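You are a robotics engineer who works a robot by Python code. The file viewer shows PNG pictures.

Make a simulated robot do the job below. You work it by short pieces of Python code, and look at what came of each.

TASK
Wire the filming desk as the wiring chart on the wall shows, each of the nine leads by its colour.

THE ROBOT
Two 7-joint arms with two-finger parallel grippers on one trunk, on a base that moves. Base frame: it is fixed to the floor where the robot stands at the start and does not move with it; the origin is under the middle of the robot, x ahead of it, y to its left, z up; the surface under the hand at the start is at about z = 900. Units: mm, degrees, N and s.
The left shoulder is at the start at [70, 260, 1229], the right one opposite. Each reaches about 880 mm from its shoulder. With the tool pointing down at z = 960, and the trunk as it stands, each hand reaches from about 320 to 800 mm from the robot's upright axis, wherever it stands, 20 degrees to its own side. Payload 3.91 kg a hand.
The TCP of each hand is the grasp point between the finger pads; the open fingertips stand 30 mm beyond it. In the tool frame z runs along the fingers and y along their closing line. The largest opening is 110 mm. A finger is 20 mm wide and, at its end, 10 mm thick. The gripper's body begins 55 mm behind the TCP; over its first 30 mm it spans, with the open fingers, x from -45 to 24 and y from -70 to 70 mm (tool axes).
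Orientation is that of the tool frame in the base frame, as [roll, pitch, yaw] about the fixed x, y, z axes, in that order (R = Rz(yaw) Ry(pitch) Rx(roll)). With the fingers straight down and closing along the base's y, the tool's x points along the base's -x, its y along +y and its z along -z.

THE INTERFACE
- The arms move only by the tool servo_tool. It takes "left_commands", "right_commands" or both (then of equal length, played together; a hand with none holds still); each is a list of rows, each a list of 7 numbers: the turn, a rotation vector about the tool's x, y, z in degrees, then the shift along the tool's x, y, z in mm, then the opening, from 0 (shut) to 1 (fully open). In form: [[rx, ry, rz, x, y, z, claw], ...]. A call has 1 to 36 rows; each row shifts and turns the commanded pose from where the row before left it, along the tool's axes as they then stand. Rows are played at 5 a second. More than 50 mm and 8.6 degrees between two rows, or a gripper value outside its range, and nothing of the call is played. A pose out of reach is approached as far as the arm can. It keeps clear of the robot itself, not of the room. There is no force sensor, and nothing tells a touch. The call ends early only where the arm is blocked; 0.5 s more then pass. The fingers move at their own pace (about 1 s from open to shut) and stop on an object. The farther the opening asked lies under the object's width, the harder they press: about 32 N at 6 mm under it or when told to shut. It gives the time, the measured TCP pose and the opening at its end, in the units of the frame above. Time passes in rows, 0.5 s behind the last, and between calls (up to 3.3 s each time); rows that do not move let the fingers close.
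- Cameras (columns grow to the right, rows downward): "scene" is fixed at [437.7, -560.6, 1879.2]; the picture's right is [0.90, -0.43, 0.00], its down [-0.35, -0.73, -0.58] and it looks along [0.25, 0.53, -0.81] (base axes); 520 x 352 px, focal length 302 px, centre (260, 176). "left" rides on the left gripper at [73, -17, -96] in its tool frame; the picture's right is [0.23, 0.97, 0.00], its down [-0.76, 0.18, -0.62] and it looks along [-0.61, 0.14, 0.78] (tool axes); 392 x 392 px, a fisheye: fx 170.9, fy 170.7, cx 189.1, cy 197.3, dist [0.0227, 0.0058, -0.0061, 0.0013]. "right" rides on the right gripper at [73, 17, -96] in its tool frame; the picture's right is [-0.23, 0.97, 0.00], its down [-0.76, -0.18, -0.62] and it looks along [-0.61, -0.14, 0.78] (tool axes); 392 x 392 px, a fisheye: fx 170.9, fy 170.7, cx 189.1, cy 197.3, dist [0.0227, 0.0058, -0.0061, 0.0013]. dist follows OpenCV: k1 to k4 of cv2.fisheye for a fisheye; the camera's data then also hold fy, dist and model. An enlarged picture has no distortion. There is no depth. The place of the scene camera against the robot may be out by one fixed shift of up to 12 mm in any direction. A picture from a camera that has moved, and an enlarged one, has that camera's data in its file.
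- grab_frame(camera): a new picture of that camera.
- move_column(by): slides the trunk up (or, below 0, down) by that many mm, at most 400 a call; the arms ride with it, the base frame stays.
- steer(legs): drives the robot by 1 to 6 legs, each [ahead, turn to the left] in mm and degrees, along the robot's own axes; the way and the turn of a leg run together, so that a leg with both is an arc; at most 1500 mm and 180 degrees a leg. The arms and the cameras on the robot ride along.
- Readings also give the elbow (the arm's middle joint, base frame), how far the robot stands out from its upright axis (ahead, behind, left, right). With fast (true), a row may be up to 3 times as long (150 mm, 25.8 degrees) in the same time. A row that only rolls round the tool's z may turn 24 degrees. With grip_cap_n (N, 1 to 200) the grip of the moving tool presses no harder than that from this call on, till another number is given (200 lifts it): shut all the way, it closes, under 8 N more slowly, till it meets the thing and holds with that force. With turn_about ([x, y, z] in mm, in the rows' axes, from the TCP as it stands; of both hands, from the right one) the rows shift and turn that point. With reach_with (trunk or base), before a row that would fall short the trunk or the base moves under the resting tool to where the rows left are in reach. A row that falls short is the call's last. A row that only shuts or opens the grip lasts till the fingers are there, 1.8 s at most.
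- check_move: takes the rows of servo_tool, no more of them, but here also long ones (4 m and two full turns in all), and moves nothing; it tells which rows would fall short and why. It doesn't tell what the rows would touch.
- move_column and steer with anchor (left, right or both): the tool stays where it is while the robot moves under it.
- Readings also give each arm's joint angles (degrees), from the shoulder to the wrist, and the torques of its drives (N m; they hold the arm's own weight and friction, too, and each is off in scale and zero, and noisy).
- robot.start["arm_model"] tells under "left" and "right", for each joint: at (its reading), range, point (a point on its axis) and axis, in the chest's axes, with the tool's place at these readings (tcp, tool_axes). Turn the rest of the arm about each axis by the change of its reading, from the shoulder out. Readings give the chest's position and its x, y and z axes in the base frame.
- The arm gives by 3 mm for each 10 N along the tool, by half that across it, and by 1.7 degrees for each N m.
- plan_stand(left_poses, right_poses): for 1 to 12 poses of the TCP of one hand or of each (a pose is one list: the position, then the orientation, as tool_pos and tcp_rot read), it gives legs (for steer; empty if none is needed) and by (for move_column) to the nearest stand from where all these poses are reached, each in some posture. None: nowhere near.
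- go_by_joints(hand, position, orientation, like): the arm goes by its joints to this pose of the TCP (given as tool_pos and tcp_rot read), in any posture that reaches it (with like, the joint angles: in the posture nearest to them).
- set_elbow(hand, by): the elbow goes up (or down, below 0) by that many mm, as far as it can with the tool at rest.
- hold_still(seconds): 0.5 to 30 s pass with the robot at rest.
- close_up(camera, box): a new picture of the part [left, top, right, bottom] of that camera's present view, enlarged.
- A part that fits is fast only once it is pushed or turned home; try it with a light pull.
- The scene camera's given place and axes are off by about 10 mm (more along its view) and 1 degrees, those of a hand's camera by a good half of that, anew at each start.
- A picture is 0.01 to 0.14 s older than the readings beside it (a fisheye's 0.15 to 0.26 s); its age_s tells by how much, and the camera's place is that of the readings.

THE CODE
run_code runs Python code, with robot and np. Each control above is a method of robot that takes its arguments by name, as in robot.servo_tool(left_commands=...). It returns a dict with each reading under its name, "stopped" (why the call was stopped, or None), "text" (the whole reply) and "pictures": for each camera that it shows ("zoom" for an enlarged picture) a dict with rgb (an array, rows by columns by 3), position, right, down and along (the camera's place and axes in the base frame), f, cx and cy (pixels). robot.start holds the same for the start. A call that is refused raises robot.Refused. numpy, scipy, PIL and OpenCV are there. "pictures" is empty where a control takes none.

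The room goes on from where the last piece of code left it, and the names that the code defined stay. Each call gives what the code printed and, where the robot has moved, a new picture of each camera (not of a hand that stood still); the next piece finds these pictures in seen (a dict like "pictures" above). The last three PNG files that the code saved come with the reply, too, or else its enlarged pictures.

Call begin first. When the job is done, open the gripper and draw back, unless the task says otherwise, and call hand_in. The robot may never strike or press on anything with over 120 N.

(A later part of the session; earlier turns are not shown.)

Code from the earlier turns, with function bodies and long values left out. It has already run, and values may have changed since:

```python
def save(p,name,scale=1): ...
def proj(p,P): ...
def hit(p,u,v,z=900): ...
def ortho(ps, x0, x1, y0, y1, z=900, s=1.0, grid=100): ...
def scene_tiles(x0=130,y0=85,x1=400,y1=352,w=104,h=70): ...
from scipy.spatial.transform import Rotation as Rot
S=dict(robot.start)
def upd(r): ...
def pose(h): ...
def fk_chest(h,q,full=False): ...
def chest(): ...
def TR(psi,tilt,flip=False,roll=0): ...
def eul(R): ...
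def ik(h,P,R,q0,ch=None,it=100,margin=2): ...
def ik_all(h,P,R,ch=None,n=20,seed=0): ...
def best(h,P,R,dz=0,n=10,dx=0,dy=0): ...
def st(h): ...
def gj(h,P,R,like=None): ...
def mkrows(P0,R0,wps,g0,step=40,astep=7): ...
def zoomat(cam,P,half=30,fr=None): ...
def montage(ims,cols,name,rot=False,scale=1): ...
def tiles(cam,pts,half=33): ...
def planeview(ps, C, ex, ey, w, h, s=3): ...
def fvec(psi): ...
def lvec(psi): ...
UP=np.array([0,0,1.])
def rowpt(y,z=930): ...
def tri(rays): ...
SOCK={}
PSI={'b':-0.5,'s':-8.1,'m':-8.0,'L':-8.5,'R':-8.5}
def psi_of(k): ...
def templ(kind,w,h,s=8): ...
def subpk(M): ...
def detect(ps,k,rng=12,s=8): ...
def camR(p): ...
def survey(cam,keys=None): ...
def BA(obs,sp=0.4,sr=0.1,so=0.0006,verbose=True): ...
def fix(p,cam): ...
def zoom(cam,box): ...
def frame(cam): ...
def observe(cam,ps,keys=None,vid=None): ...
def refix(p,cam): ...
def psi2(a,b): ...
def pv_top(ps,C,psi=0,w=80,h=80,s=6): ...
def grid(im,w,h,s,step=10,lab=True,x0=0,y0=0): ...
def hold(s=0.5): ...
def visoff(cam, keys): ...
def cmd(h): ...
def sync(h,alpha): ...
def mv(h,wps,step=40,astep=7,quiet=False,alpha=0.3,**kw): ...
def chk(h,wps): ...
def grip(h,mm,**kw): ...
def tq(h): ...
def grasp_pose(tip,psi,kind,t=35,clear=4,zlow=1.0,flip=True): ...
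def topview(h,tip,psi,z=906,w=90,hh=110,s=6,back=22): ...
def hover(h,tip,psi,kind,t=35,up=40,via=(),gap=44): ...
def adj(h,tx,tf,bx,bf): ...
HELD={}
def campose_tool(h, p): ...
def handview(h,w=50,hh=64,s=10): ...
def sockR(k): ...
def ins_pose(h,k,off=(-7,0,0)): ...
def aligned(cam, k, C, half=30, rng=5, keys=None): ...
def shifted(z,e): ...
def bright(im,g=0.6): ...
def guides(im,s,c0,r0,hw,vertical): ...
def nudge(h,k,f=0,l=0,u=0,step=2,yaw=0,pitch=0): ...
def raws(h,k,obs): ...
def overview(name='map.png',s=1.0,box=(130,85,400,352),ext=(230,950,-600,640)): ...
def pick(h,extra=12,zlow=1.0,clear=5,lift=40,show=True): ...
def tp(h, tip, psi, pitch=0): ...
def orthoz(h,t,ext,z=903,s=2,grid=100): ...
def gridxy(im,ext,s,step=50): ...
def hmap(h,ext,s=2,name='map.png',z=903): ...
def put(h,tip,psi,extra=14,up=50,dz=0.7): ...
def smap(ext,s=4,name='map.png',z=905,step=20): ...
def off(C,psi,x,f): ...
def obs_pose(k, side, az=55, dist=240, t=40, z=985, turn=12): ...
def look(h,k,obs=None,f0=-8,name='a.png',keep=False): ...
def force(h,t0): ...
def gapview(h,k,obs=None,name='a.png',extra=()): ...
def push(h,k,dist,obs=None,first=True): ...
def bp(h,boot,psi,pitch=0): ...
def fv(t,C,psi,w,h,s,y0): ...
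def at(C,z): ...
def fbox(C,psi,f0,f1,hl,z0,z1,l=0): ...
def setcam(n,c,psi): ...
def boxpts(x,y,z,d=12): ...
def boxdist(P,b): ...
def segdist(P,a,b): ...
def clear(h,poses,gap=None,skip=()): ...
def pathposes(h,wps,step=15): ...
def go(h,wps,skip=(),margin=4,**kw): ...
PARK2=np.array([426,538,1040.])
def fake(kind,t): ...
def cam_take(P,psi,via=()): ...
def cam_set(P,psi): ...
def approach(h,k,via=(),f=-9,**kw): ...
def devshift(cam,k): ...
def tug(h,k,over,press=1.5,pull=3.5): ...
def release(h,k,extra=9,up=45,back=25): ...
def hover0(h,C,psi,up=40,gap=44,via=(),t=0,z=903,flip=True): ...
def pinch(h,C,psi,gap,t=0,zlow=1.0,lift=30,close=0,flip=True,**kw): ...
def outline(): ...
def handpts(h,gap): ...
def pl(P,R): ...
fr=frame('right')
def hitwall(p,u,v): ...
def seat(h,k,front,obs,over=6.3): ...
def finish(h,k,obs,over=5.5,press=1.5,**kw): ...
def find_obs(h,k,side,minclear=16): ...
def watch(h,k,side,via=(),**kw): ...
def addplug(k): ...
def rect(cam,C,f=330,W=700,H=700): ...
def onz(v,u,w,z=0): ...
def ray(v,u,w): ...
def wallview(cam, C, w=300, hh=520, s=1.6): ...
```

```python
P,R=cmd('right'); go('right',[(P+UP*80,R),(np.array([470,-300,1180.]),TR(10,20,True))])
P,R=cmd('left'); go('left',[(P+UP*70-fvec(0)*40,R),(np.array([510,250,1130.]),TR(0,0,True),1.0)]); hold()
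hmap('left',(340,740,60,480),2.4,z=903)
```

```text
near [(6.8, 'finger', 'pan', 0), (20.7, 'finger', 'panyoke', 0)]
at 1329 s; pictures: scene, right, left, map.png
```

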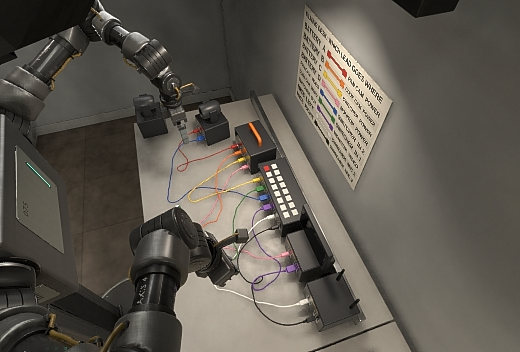

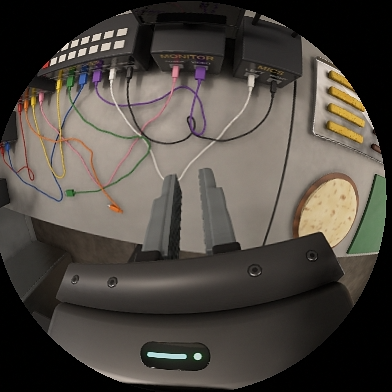

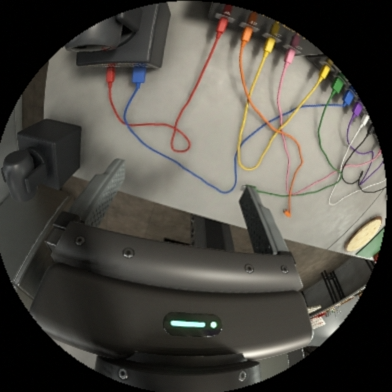

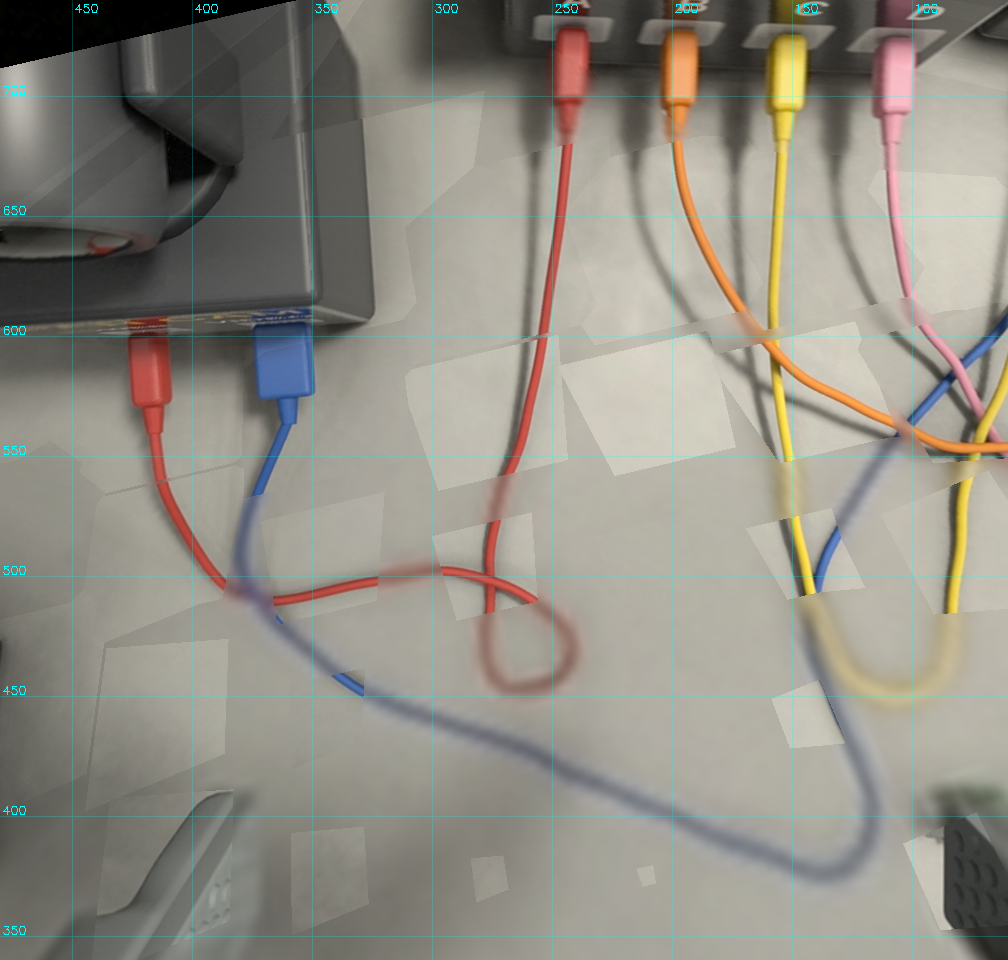

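```python
def peg(T,psi=65,t=40,z=1.2):
    R=TR(psi,t,True); return np.array([T[0],T[1],900+z+10*np.sin(np.radians(t))])-R[:,2]*30,R
go('left',[(np.array([500,330,1180.]),TR(-30,15,True))]); print(S['left_elbow'])
h='right'
w=[(np.array([500,-50,1100.]),TR(50,35,True),0.0),peg((580,200),z=60),peg((580,200),z=10),peg((580,200)),peg((600,122))]
print(chk(h,w))
go(h,w[:2],step=30); hold(); st(h); print(S['right_elbow'])
a=zoomat('left',[600,170,910],45); save(bright(a['rgb']),'a.png',2)
```

```text
[273.4, 533.1, 1456.0]
every row is in reach
right [570.  183.6 989.3] [180.  -39.8  64.8] gap 0.0 q [85.7, -11.3, -115.4, 67.7, -27.4, -6.4, -74.0]
[436.5, -176.2, 1290.2]
at 1336 s; pictures: scene, right, left, a.png
```

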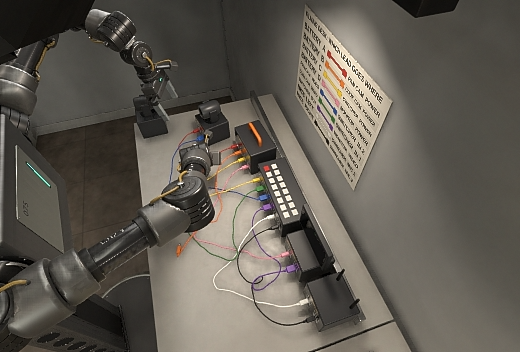

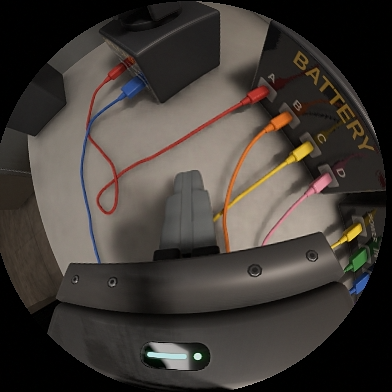

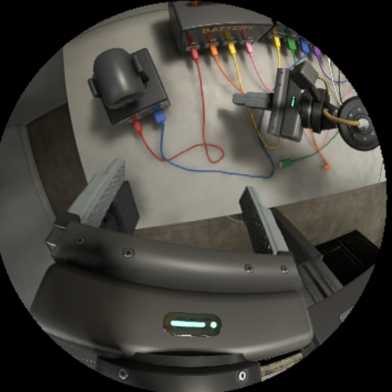

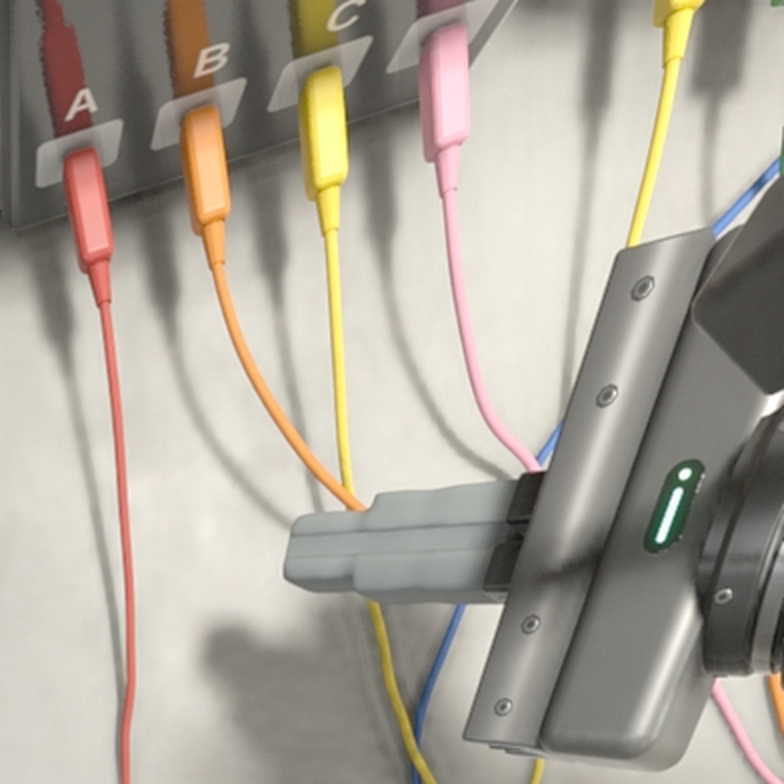

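```python
h='right'
go(h,[(*peg((580,200),z=10),None,15),(*peg((580,200),z=1.5),None,4)],alpha=0); hold(); print('err',pose(h)[0]-cmd(h)[0])
go(h,[peg((592,160),z=1.5),peg((603,128),z=1.5)],step=6,alpha=0); hold(); print('err',pose(h)[0]-cmd(h)[0])
hmap('left',(440,740,40,340),3,z=915)
```

```text
err [ 0.45 -0.32 -0.61]
err [ 1.65  1.68 -0.71]
at 1342 s; pictures: scene, right, map.png
```

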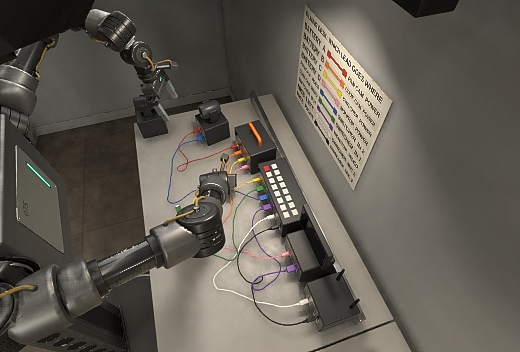

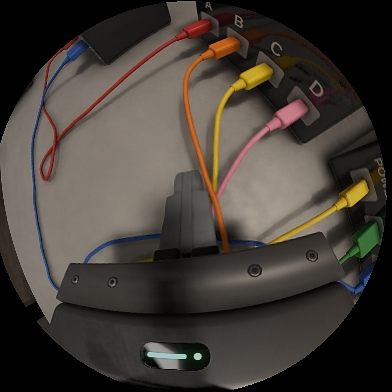

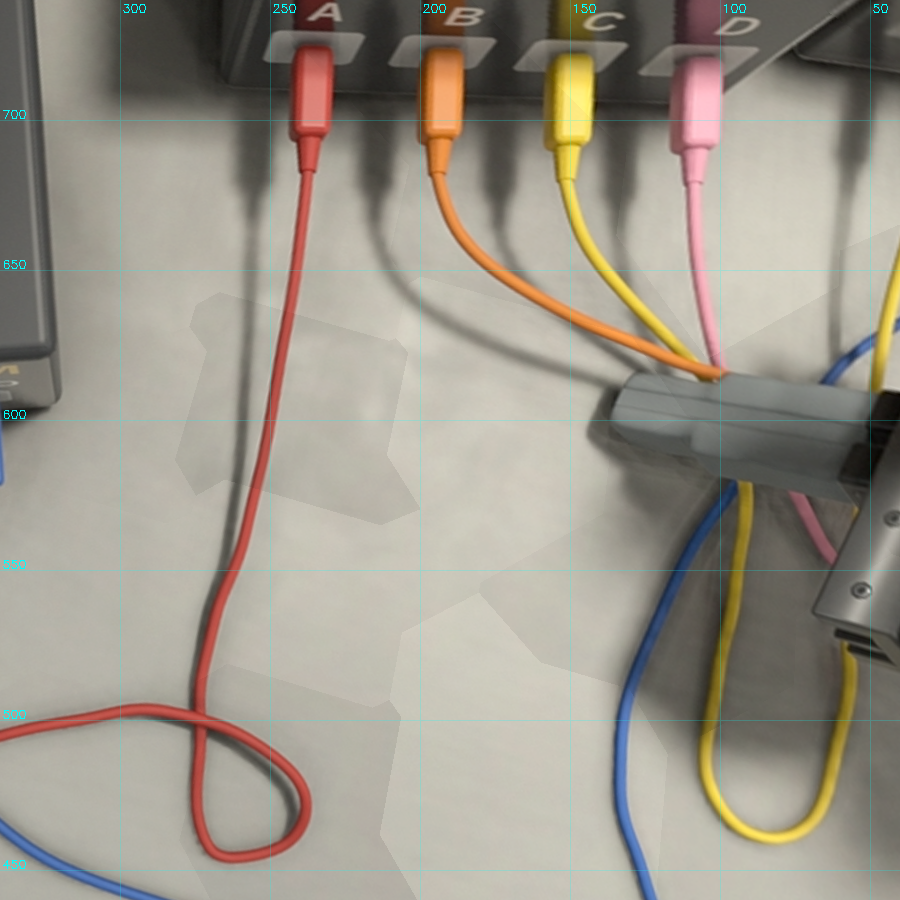

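```python
go('right',[peg((606,113),z=1.5)],step=5,alpha=0); hold()
h='left'; R=TR(-7,0,True)
go(h,[(np.array([440,400,1135.]),R,1.0)]); print(S['left_elbow'])
go(h,[(PARK2+UP*88,R)],step=20,skip=('soft1',)); hold(); print(S['left_elbow']); st(h)
C=np.array([426,538,1068.]); t=tiles(h,[C,C+fvec(0)*40,C-fvec(0)*40,C+lvec(0)*40,C-lvec(0)*40],40)
im=planeview([frame(h)],C,-lvec(-7),fvec(-7),160,160,4); im2=planeview(t,C,-lvec(-7),fvec(-7),160,160,4); m=im2.sum(2)>0; im[m]=im2[m]
save(grid(bright(im,0.45),160,160,4,10),'top.png')
```

```text
[256.5, 551.0, 1438.3]
[192.4, 589.6, 1409.8]
left [ 425.6  538.1 1128.5] [180.    0.   -7.1] gap 109.9 q [131.3, 70.4, -133.0, 100.0, -84.4, 12.0, -72.3]
at 1347 s; pictures: scene, right, left, top.png
```

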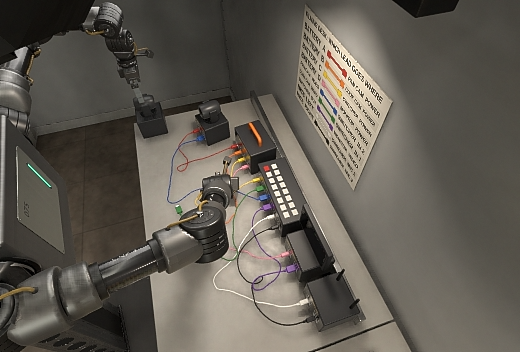

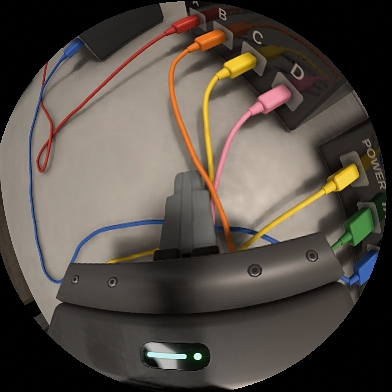

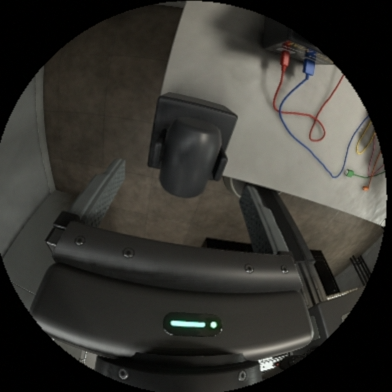

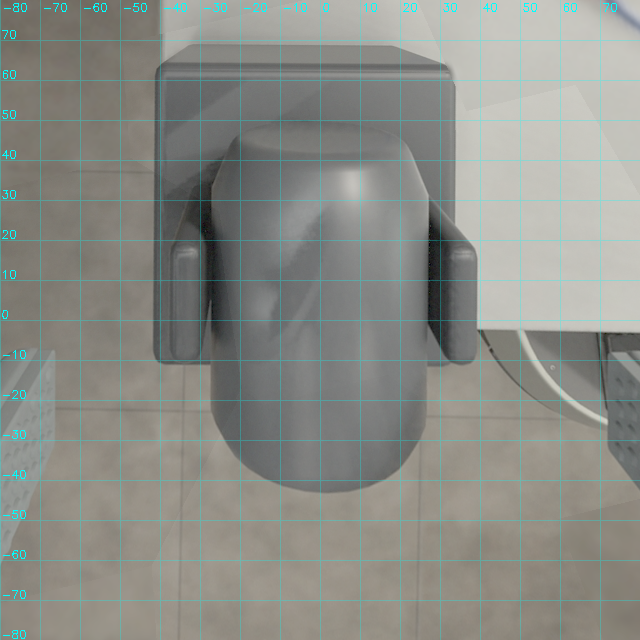

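```python
h='left'; R=TR(-7,0,True)
go(h,[(PARK2+UP*45,R),(PARK2,R)],step=15,skip=('cook','soft1'),alpha=0); hold(); print('err',pose(h)[0]-PARK2)
print('gap',grip(h,70)); hold()
mv(h,[(PARK2+UP*28,R)],step=5,alpha=0,quiet=True); hold(); st(h)
save(bright(zoom('scene',[110,60,230,141])['rgb']),'a.png',2)
```

```text
err [-3.7  1.1 -0.2]
gap 79.9
left [ 426.3  536.1 1068.7] [179.9   0.1  -7.1] gap 79.9 q [120.2, 71.6, -130.4, 100.1, -77.2, 7.0, -71.4]
at 1354 s; pictures: scene, left, a.png
```

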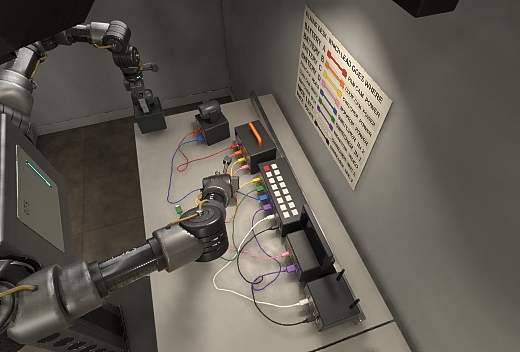

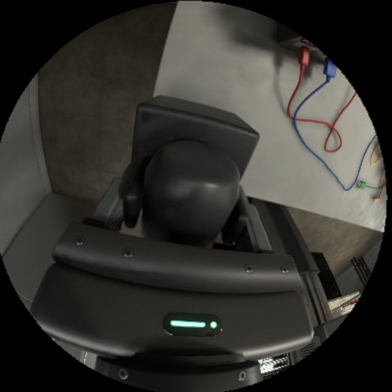

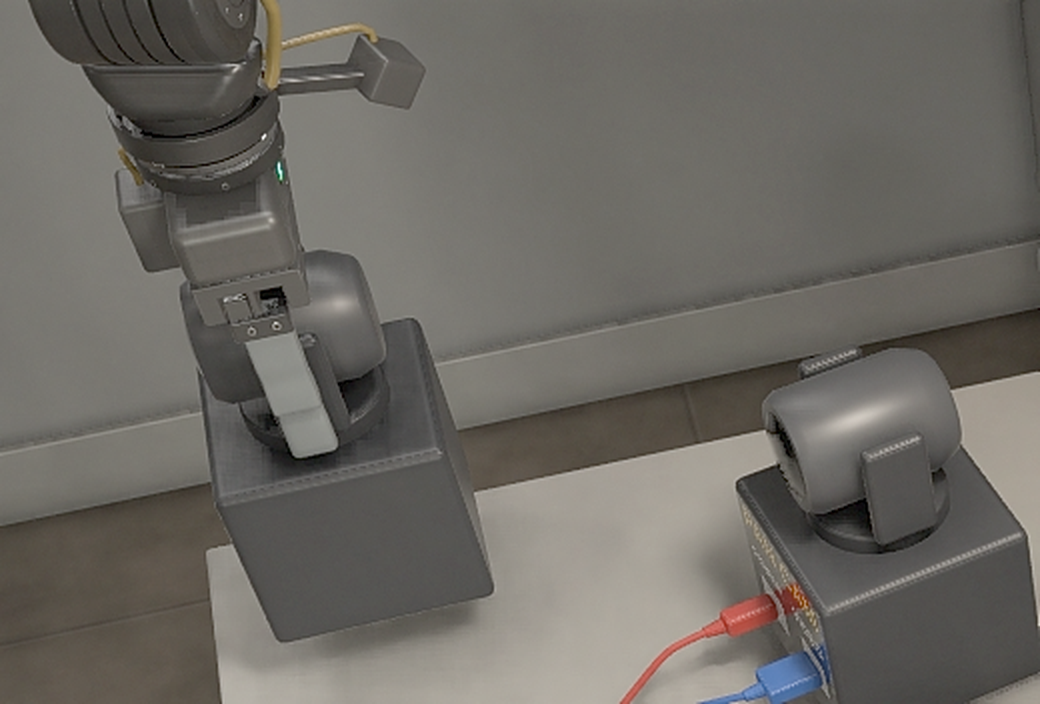

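```python
h='left'; R=TR(-11,0,True)
go(h,[(np.array([426,450,1085.]),TR(-7,0,True)),(np.array([445,300,1100.]),TR(-9,0,True)),(np.array([530,205,1100.]),R),(np.array([568,195,1095.]),R)],step=15,skip=('cook','soft1')); hold()
go(h,[(np.array([570,194,1066.]),R)],step=5,skip=('cook',),alpha=0); hold(); st(h)
a=zoomat('right',[600,180,915],75); b=zoom('scene',[170,110,290,230]); montage([bright(a['rgb']),bright(b['rgb'])],2,'a.png',scale=1.7)
```

```text
left [ 568.   193.3 1065.9] [180.    0.  -10.9] gap 79.9 q [105.9, 22.6, -119.0, 91.2, -67.1, 14.0, -33.7]
at 1363 s; pictures: scene, left, a.png
```

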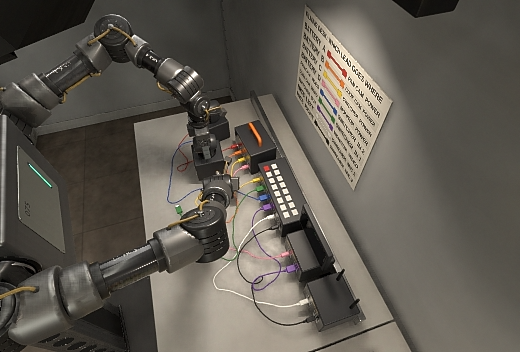

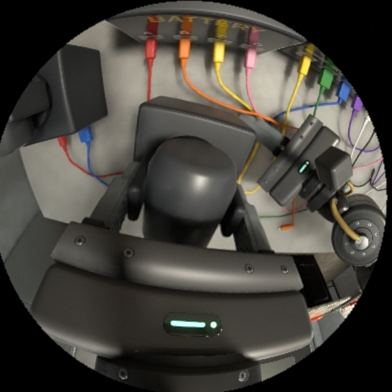

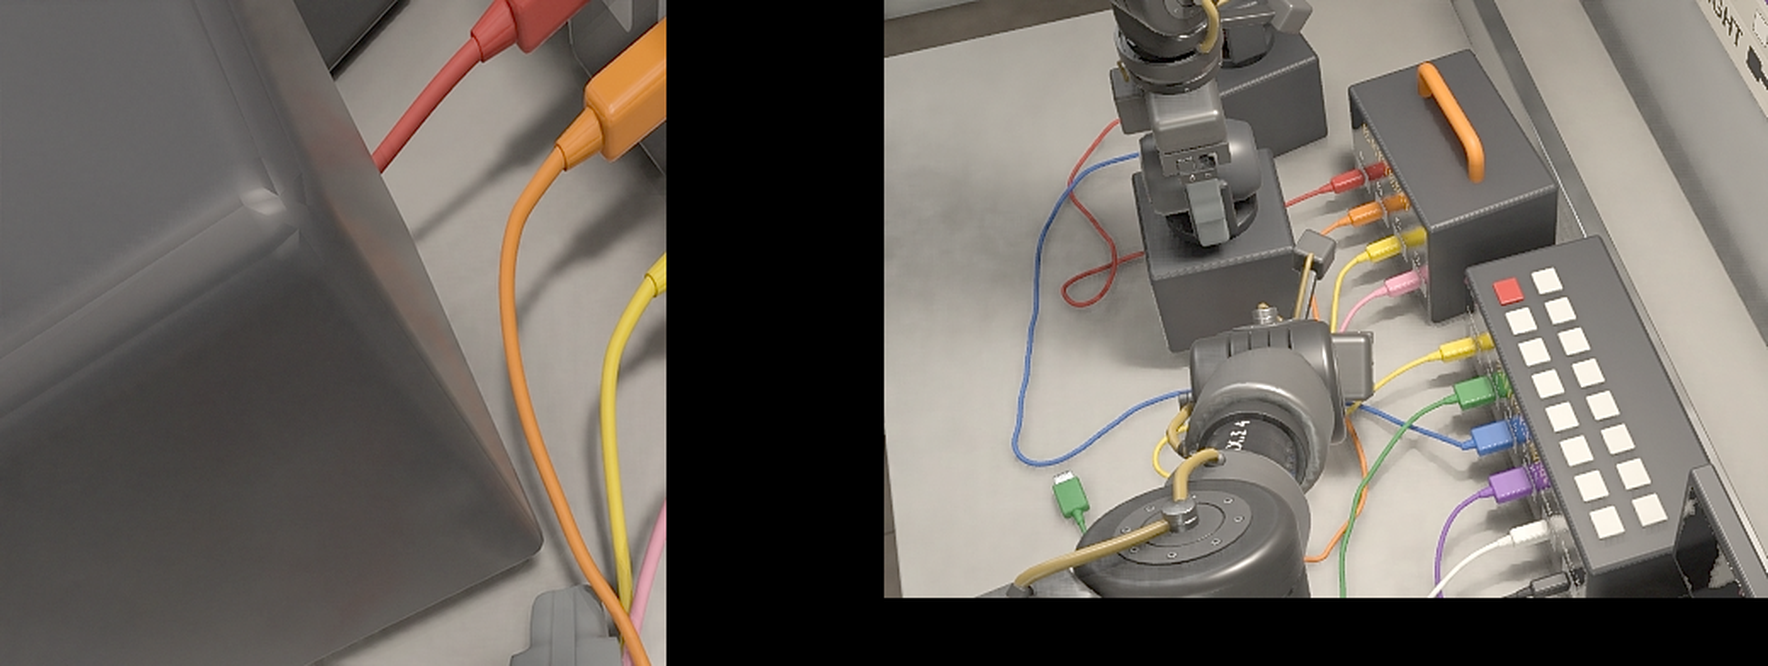

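```python
h='left'; R=TR(-11,0,True)
go(h,[(np.array([570,194,1042.5]),R)],step=3,skip=('cook',),alpha=0); hold(); st(h)
a=zoomat('right',[600,170,915],75); b=zoomat('left',[640,215,925],45); montage([bright(a['rgb']),bright(b['rgb'])],2,'a.png',scale=1.9)
```

```text
left at [ 569.8  194.7 1047.2] err [-0.2  0.7  4.7] rot err [-0.08 -0.39  0.2 ] gap 79.9
left [ 569.7  194.7 1047.2] [180.   -0.4 -10.8] gap 79.9 q [103.9, 22.6, -119.7, 90.6, -65.4, 12.1, -33.9]
at 1365 s; pictures: scene, left, a.png
```

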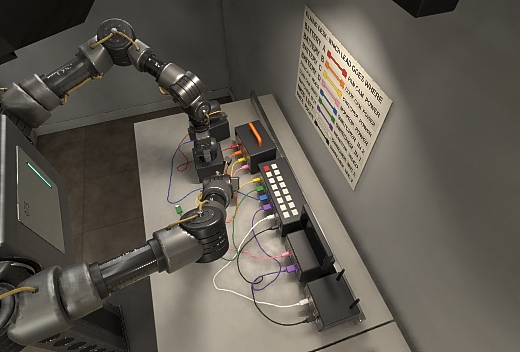

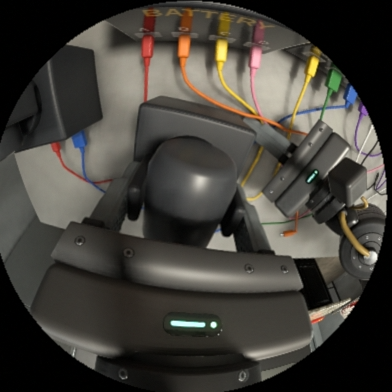

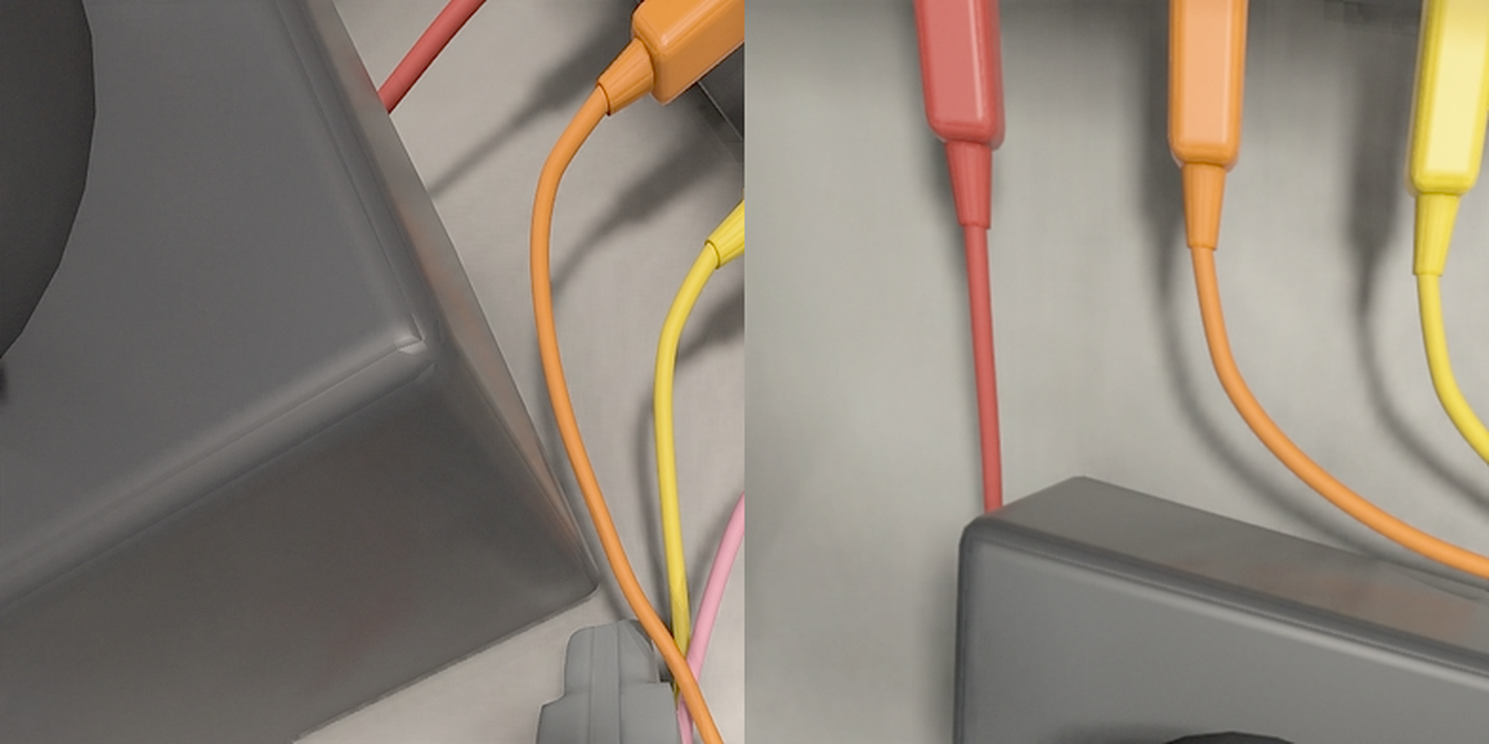

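```python
h='left'
a=zoomat('scene',[530,220,910],28); b=zoomat('right',[530,150,905],50)
montage([bright(a['rgb'],0.5),bright(b['rgb'],0.5)],2,'a.png',scale=1.6)
Ta=tq(h); z0=pose(h)[0][2]
for dz in (3,6,10):
    mv(h,[(np.array([570,194,1042.5+dz]),R)],step=3,alpha=0,quiet=True); hold(1.0); print(dz,pose(h)[0],force(h,Ta))
```

```text
3 [ 569.7  194.6 1047.3] [ 1.17 -1.26  7.77]
6 [ 570.7  195.2 1050.3] [ 1.97 -1.19 10.38]
10 [ 569.4  194.4 1053.6] [ 2.07 -1.32 10.53]
at 1370 s; pictures: scene, left, a.png
```

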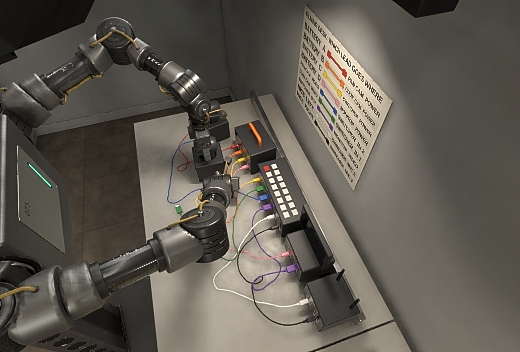

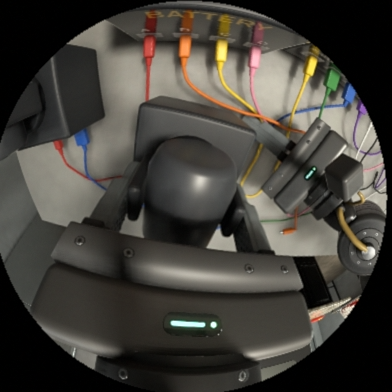

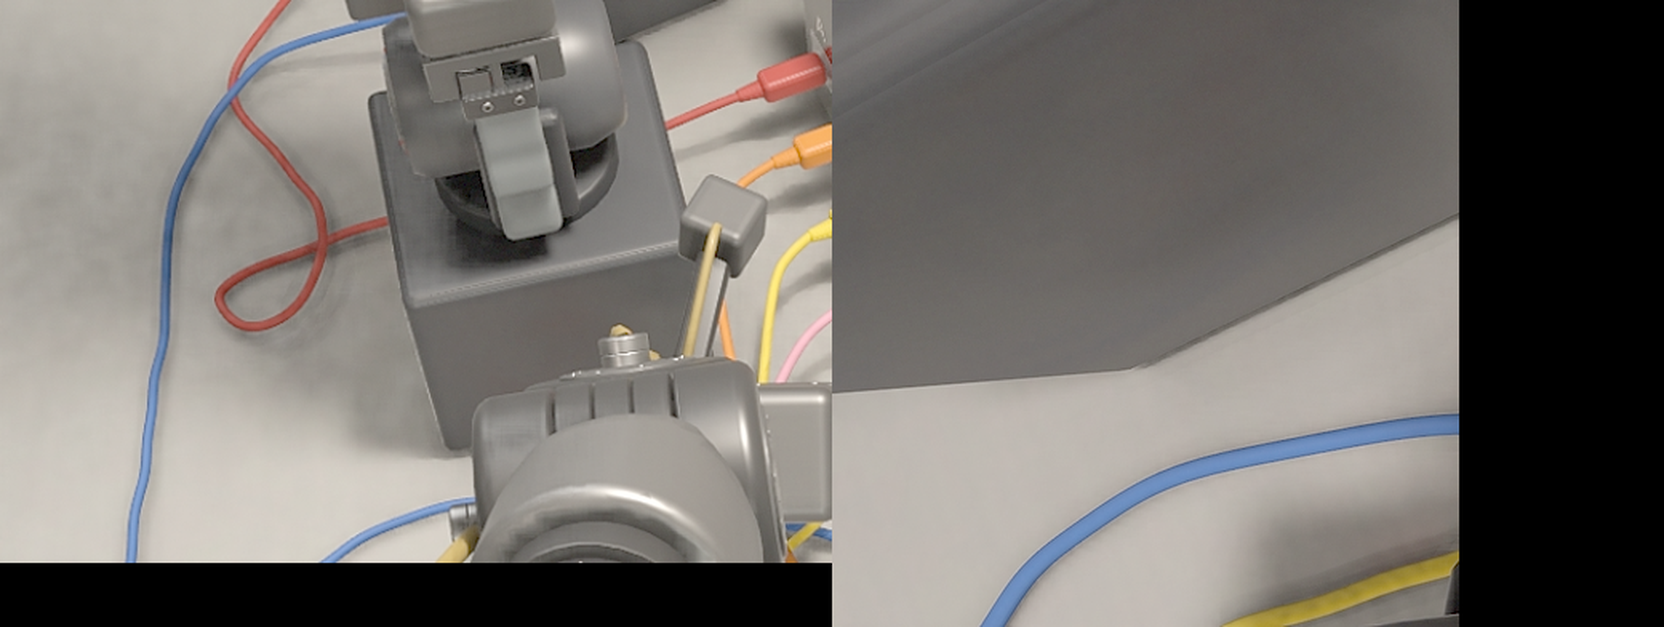

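```python
h='left'; Pc=np.array([584,201,0.])
mv(h,[(np.array([570,194,1049.5]),R)],step=3,alpha=0,quiet=True)
mv(h,[(Pc+UP*1049.5,R)],step=3,alpha=0,quiet=True); hold(); Tb=tq(h); print(pose(h)[0],force(h,Ta))
for z in (1046,1043):
    mv(h,[(Pc+UP*z,R)],step=2,alpha=0,quiet=True); hold(); print(z,pose(h)[0],force(h,Tb))
a=zoomat('right',[600,170,915],75); b=zoomat('left',[650,215,925],45); montage([bright(a['rgb']),bright(b['rgb'])],2,'a.png',scale=1.9)
```

```text
[ 583.9  200.8 1050.5] [ 2.43 -0.82 11.6 ]
1046 [ 584.   199.3 1047.6] [ 0.11 -0.7  -3.16]
left at [ 583.8  199.4 1047.5] err [-0.2 -1.6  4.5] rot err [ 0.02 -0.41  0.1 ] gap 79.9
1043 [ 583.9  199.3 1047.5] [  1.77  -2.48 -10.38]
at 1375 s; pictures: scene, left, a.png
```

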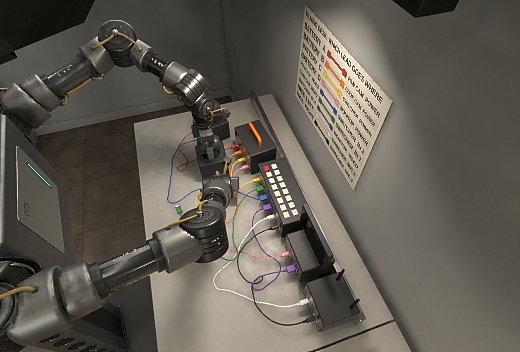

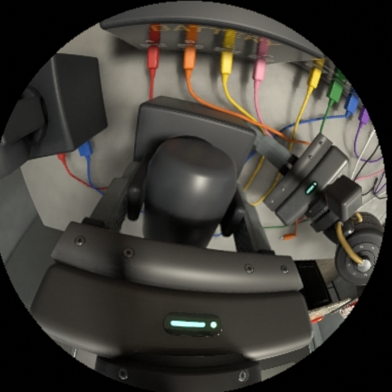

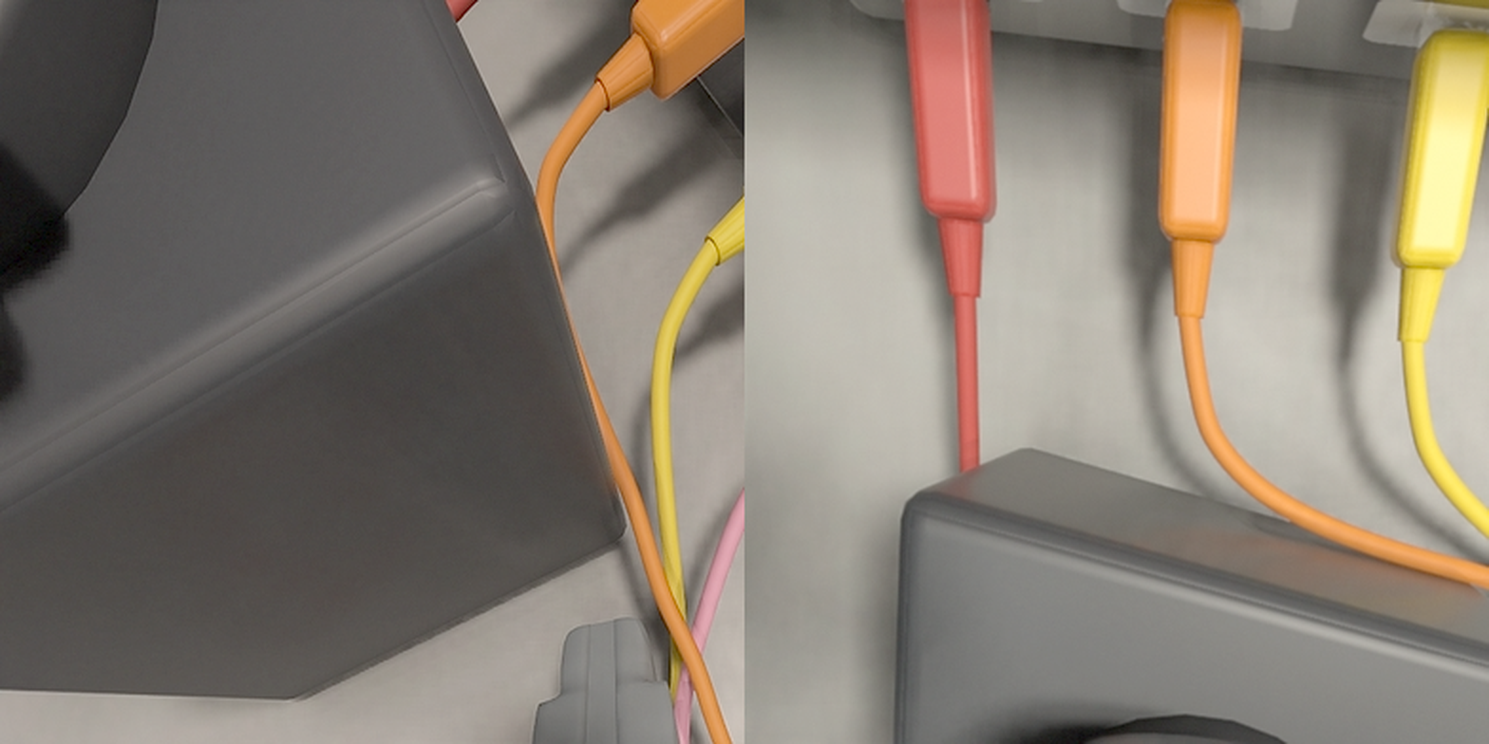

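```python
h='left'
mv(h,[(Pc+UP*1044,R)],step=2,alpha=0,quiet=True)
grip(h,110); hold(); setcam('cook',[584,200],-11)
go(h,[(Pc+UP*1080,R,None,10),(Pc+UP*1160,R)],step=20,skip=('cook',)); hold()
P,Rr=cmd('right')
go('right',[(P-Rr[:,2]*25+UP*10,Rr,None,6),(P-Rr[:,2]*70+UP*50,Rr,None,15)],margin=1); hold()
go('right',[(np.array([480,-200,1130.]),TR(40,30,True),0.15)])
go(h,[(np.array([470,230,1150.]),TR(-10,20,True),0.3),(np.array([430,232,1040.]),TR(-11,45,True))]); hold()
a=zoomat('left',[529,211,945],45); b=zoomat('scene',[600,190,930],45); montage([bright(a['rgb']),bright(b['rgb'])],2,'a.png',scale=1.6)
```

```text
left hand would fall short: row 3 (row 3: joint 3, 4 at its end (1 is at the shoulder); short by 43.0 mm and 9.0 degrees; the last pose is in reach with the trunk moved by 50.0 mm; with reach_with the robot looks for a place from which the rows are in reach)
Traceback (most recent call last):
  File "code245", line 8, in <module>
    go(h,[(np.array([470,230,1150.]),TR(-10,20,True),0.3),(np.array([430,232,1040.]),TR(-11,45,True))]); hold()
    ~~^^^^^^^^^^^^^^^^^^^^^^^^^^^^^^^^^^^^^^^^^^^^^^^^^^^^^^^^^^^^^^^^^^^^^^^^^^^^^^^^^^^^^^^^^^^^^^^^^
  File "code72", line 44, in go
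    if 'every row is in reach' not in c: print(c); raise RuntimeError('not in reach')
                                                   ^^^^^^^^^^^^^^^^^^^^^^^^^^^^^^^^^^
RuntimeError: not in reach
at 1386 s; pictures: scene, right, left
```

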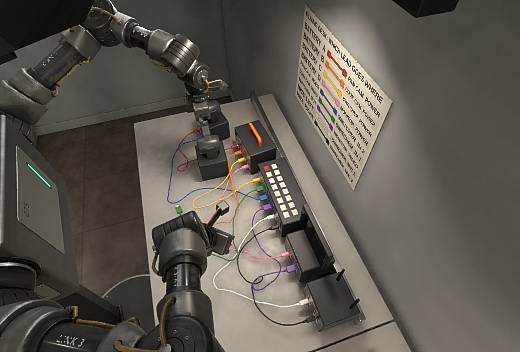

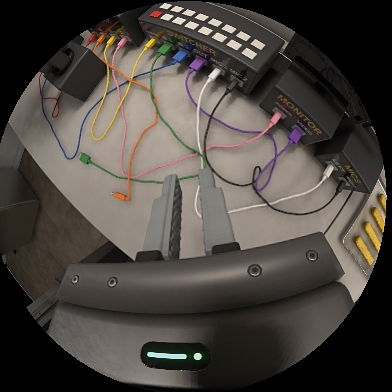

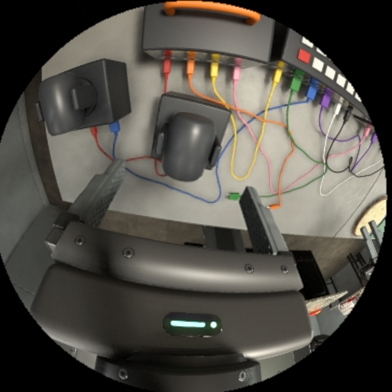

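```python
h='left'
c=np.array([584,200,0.]); PSI['c']=-11.0
SOCK['cP']=c-55*fvec(-11)+25*lvec(-11)+UP*939.4; SOCK['cV']=c-55*fvec(-11)-25*lvec(-11)+UP*939.4
go(h,[(np.array([480,225,1150.]),TR(-11,5,True),0.4),(np.array([455,225,1050.]),TR(-11,25,True)),(np.array([455,225,975.]),TR(-11,40,True))],step=25); hold(); st(h)
RAYS={'cP':[],'cV':[]}
def sight(cam):
    t=tiles(cam,[SOCK['cP'],SOCK['cV']])
    for k in RAYS:
        X,sc,sc2=detect(t,k); print(cam,k,(X-SOCK[k]).round(1),round(float(sc),2),round(float(sc2),2))
        if sc2>0.85: RAYS[k].append((t[0]['position'],X-t[0]['position']))
    return t
t=sight('left')
a=planeview(t,(SOCK['cP']+SOCK['cV'])/2+UP*5,-lvec(-11),UP,130,100,6); save(bright(a),'a.png')
```

```text
left [458.  225.3 975.3] [179.8 -40.1 -10.6] gap 44.2 q [80.2, 48.4, -114.1, 133.2, -43.4, -61.6, -39.3]
left cP [-0.1 -0.3  2.8] 0.97 0.99
left cV [0.1 0.5 2.8] 0.92 0.99
at 1389 s; pictures: scene, left, a.png
```

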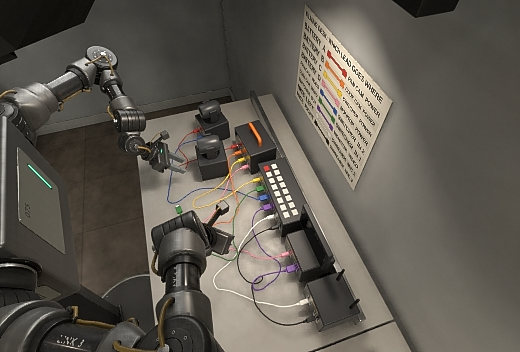

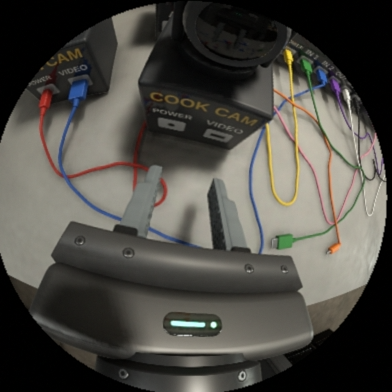

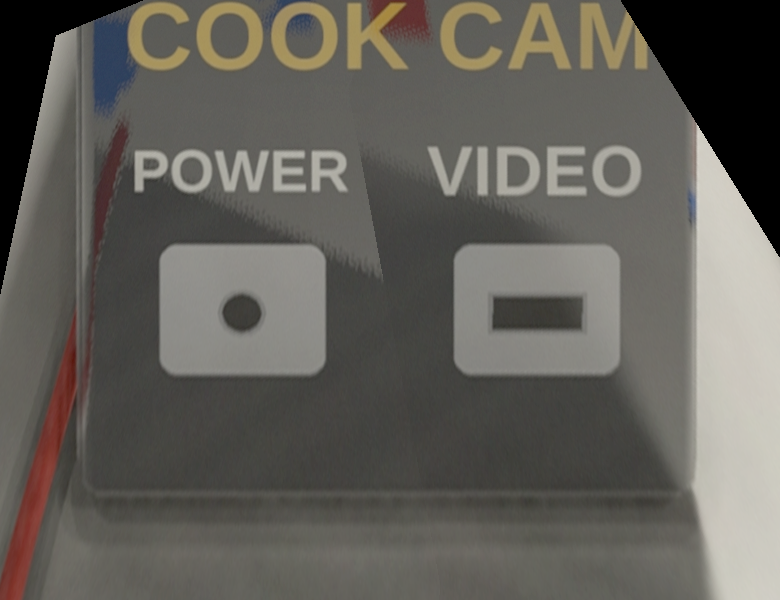

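```python
go('left',[(np.array([455,240,1060.]),TR(-11,25,True)),(np.array([470,330,1150.]),TR(-25,15,True))],step=30); hold(); st('left')
for h in ('left','right'):
    ps=[]
    for tip,psi,kind,k in [([401,96],88,'v','cV'),([360,-58],65,'dc','cP')]:
        P,R=grasp_pose(tip,psi,kind,40,5.5); HELD[h]=fake(kind,40)
        ps+=[pl(P,R),pl(P+UP*60,R),pl(*ins_pose(h,k,(-60,0,20))),pl(*ins_pose(h,k,(12,0,0)))]; HELD.pop(h)
    print(h,robot.plan_stand(**{h+'_poses':ps})['text'])
    print(h,'green only',robot.plan_stand(**{h+'_poses':ps[:4]})['text'])
hmap('right',(280,720,-260,280),2,z=904)
```

```text
left [ 469.8  329.  1151.8] [179.9 -14.9 -24.8] gap 44.2 q [120.8, 58.0, -113.9, 124.8, -71.7, 5.0, -48.8]
left legs: [[0.0, 45.0], [-106.1, 0.0], [0.0, -60.0]]
by: 0.0
left green only legs: [[0.0, -90.0], [75.0, 0.0], [0.0, 90.0]]
by: 0.0
right legs: [[0.0, -71.6], [-237.2, 0.0], [0.0, 71.6]]
by: 0.0
right green only legs: [[0.0, -90.0], [-75.0, 0.0], [0.0, 90.0]]
by: 0.0
at 1392 s; pictures: scene, left, map.png
```

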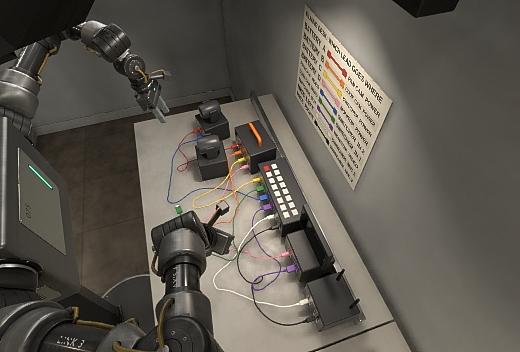

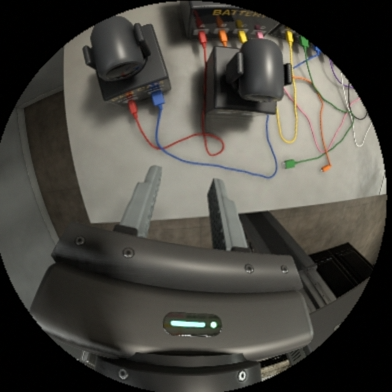

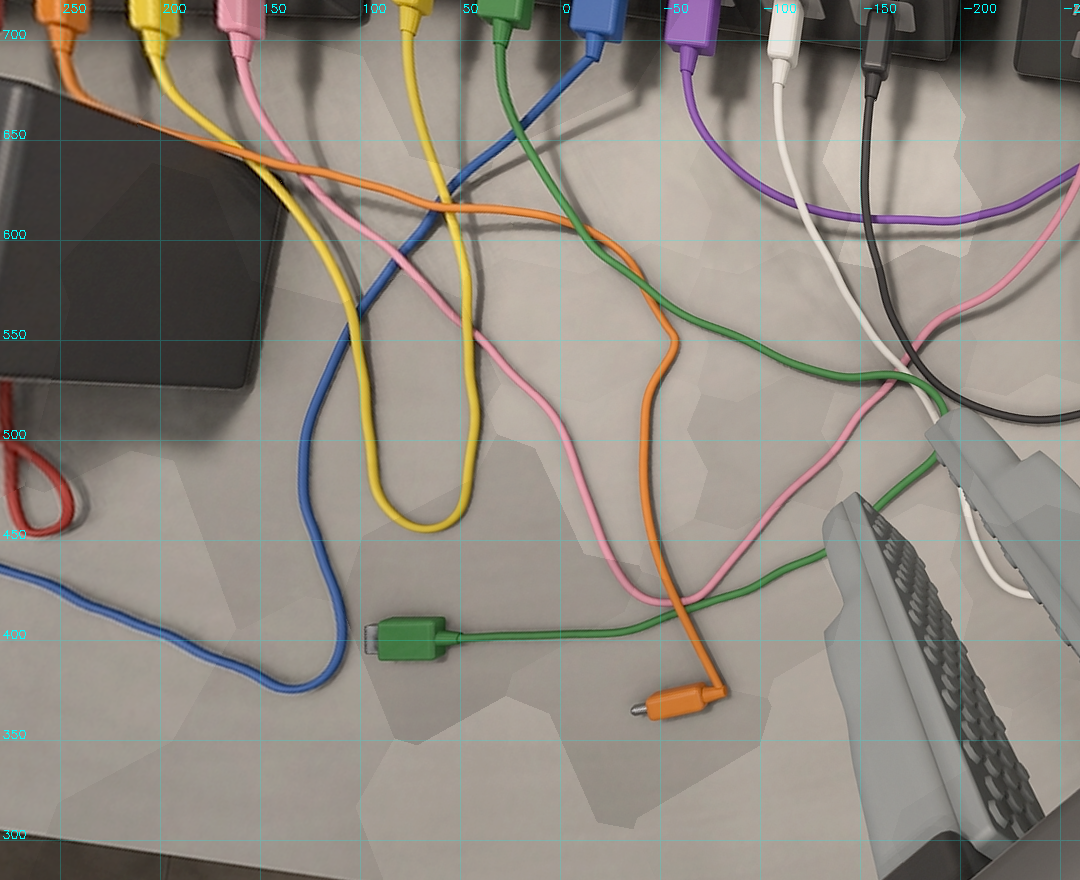

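```python
print(S['robot x, y, heading'])
def xf(w,stand):
    bx,by,bh=2.0,-22.0,0.5
    Rz=Rot.from_euler('z',bh-stand[2],degrees=True).as_matrix()
    return (Rz@(np.array(w[0],float)-np.array([stand[0],stand[1],0]))+np.array([bx,by,0]),Rz@w[1])
def job(h,tip,psi,kind,k,t=40):
    P,R=grasp_pose(tip,psi,kind,t,5.5); HELD[h]=fake(kind,t)
    w=[(P+UP*120+fvec(0)*30,TR(psi*0.6,25,True)),(P+UP*45-fvec(psi)*10,R),(P,R),(P+UP*70,R),bp(h,[410,150,990],40),ins_pose(h,k,(-50,0,20)),ins_pose(h,k,(-28,0,6)),ins_pose(h,k,(15,0,0))]; HELD.pop(h); return w
for h,stands in (('left',[(2,-22,0.5),(-60,-22,-15),(-60,-22,-30),(-100,-22,-25),(-100,-22,-40),(-73,-97,-15)]),('right',[(2,-22,0.5),(2,-22,20),(-60,-22,20),(-60,-22,30),(-100,-22,25),(-60,-22,40)])):
    for s in stands:
        out=[]
        for a in (([365,-36],102,'dc','cP'),([401,98],90,'v','cV')):
            c=chk(h,[xf(w,s) for w in job(h,*a)]); out.append('ok' if 'every row' in c else c[28:120])
        print(h,s,out)
```

```text
[2.4, -23.2, 0.5]
left (2, -22, 0.5) ['row 4, 5, 6, 7, 8, 9, 10, 13 (row 4: joint 2, 5 at its end (1 is at the shoulder); short by ', 'row 6, 7, 8, 12 (row 6: joint 2, 5 at its end (1 is at the shoulder); short by 13.0 mm and 6']
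left (-60, -22, -15) ['row 7, 8, 9, 13, 14, 15, 16 (row 7: joint 2, 5 at its end (1 is at the shoulder); short by 1', 'row 12, 13, 14, 15 (row 12: joint 3, 5 at its end (1 is at the shoulder); short by 11.0 mm a']
left (-60, -22, -30) ['row 12, 13, 14, 15, 16, 17 (row 12: joint 3, 4, 5 at its end (1 is at the shoulder); short b', 'row 11, 12, 13, 14, 15, 16 (row 11: joint 3, 4, 5 at its end (1 is at the shoulder); short b']
left (-100, -22, -25) ['row 12, 13, 14, 15, 16, 17 (row 12: joint 3, 5 at its end (1 is at the shoulder); short by 6', 'row 11, 12, 13, 14, 15 (row 11: joint 3, 5 at its end (1 is at the shoulder); short by 4.0 m']
left (-100, -22, -40) ['row 13, 14, 15, 16, 17, 18 (row 13: joint 3, 4, 5 at its end (1 is at the shoulder); short b', 'row 11, 12, 13, 14, 15, 16 (row 11: joint 3, 5 at its end (1 is at the shoulder); short by 3']
left (-73, -97, -15) ['row 12, 13, 14, 15 (row 12: joint 3, 5 at its end (1 is at the shoulder); short by 15.0 mm a', 'row 11, 12, 13, 14 (row 11: joint 3, 5 at its end (1 is at the shoulder); short by 10.0 mm a']
right (2, -22, 0.5) [' row 10, 11, 12, 13, 14 (row 10: joint 2, 5 at its end (1 is at the shoulder); short by 6.0 ', ' row 10, 11, 12, 13, 14 (row 10: joint 2, 5 at its end (1 is at the shoulder); short by 3.0 ']
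right (2, -22, 20) [' row 1, 2, 10, 11, 12, 13 (row 1: joint 4 at its end (1 is at the shoulder); short by 55.0 m', ' row 9, 10, 11, 12 (row 9: joint 2, 5 at its end (1 is at the shoulder); short by 7.0 mm and']
right (-60, -22, 20) [' row 11, 12 (row 11: joint 2, 5 at its end (1 is at the shoulder); short by 23.0 mm and 10.0', ' row 10 (row 10: joint 2, 5 at its end (1 is at the shoulder); short by 6.0 mm and 5.0 degre']
right (-60, -22, 30) [' row 2, 3 (row 2: joint 3, 4 at its end (1 is at the shoulder); short by 48.0 mm and 2.0 deg', 'ok']
right (-100, -22, 25) ['ok', 'ok']
right (-60, -22, 40) [' row 1, 2, 3, 4, 8 (row 1: joint 3, 4 at its end (1 is at the shoulder); short by 26.0 mm an', 'ok']
at 1392 s; pictures: scene
```

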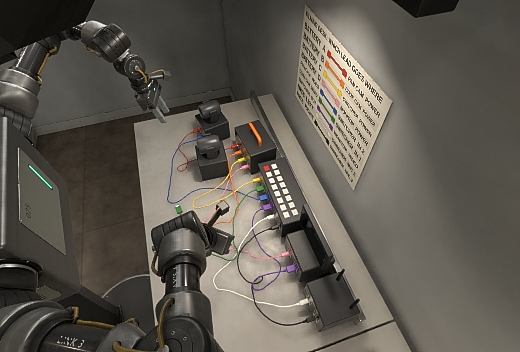

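```python
w=[(np.array([400,400,1100.]),TR(40,10,True)),(np.array([300,480,1050.]),TR(100,10,True)),(np.array([200,520,1000.]),TR(140,15,True))]
print(chk('left',w)); go('left',w,step=35); hold(); st('left'); print(S['left_elbow'])
fr=frame('left'); ext=(-1200,600,-900,1300)
im=planeview([fr],[-300,200,0],-lvec(0),fvec(0),2200,1800,0.45); save(gridxy(bright(im,0.5),ext,0.45,200),'map.png')
```

```text
left hand would fall short: row 7, 8 (row 7: joint 3, 5 at its end (1 is at the shoulder); short by 50.0 mm and 16.0 degrees; another posture of the arm reaches the last pose; with reach_with the robot looks for a place from which the rows are in reach)
left hand would fall short: row 7, 8 (row 7: joint 3, 5 at its end (1 is at the shoulder); short by 50.0 mm and 16.0 degrees; another posture of the arm reaches the last pose; with reach_with the robot looks for a place from which the rows are in reach)
Traceback (most recent call last):
  File "code249", line 2, in <module>
    print(chk('left',w)); go('left',w,step=35); hold(); st('left'); print(S['left_elbow'])
                          ~~^^^^^^^^^^^^^^^^^^
  File "code72", line 44, in go
    if 'every row is in reach' not in c: print(c); raise RuntimeError('not in reach')
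                                                   ^^^^^^^^^^^^^^^^^^^^^^^^^^^^^^^^^^
RuntimeError: not in reach
at 1392 s; pictures: scene
```

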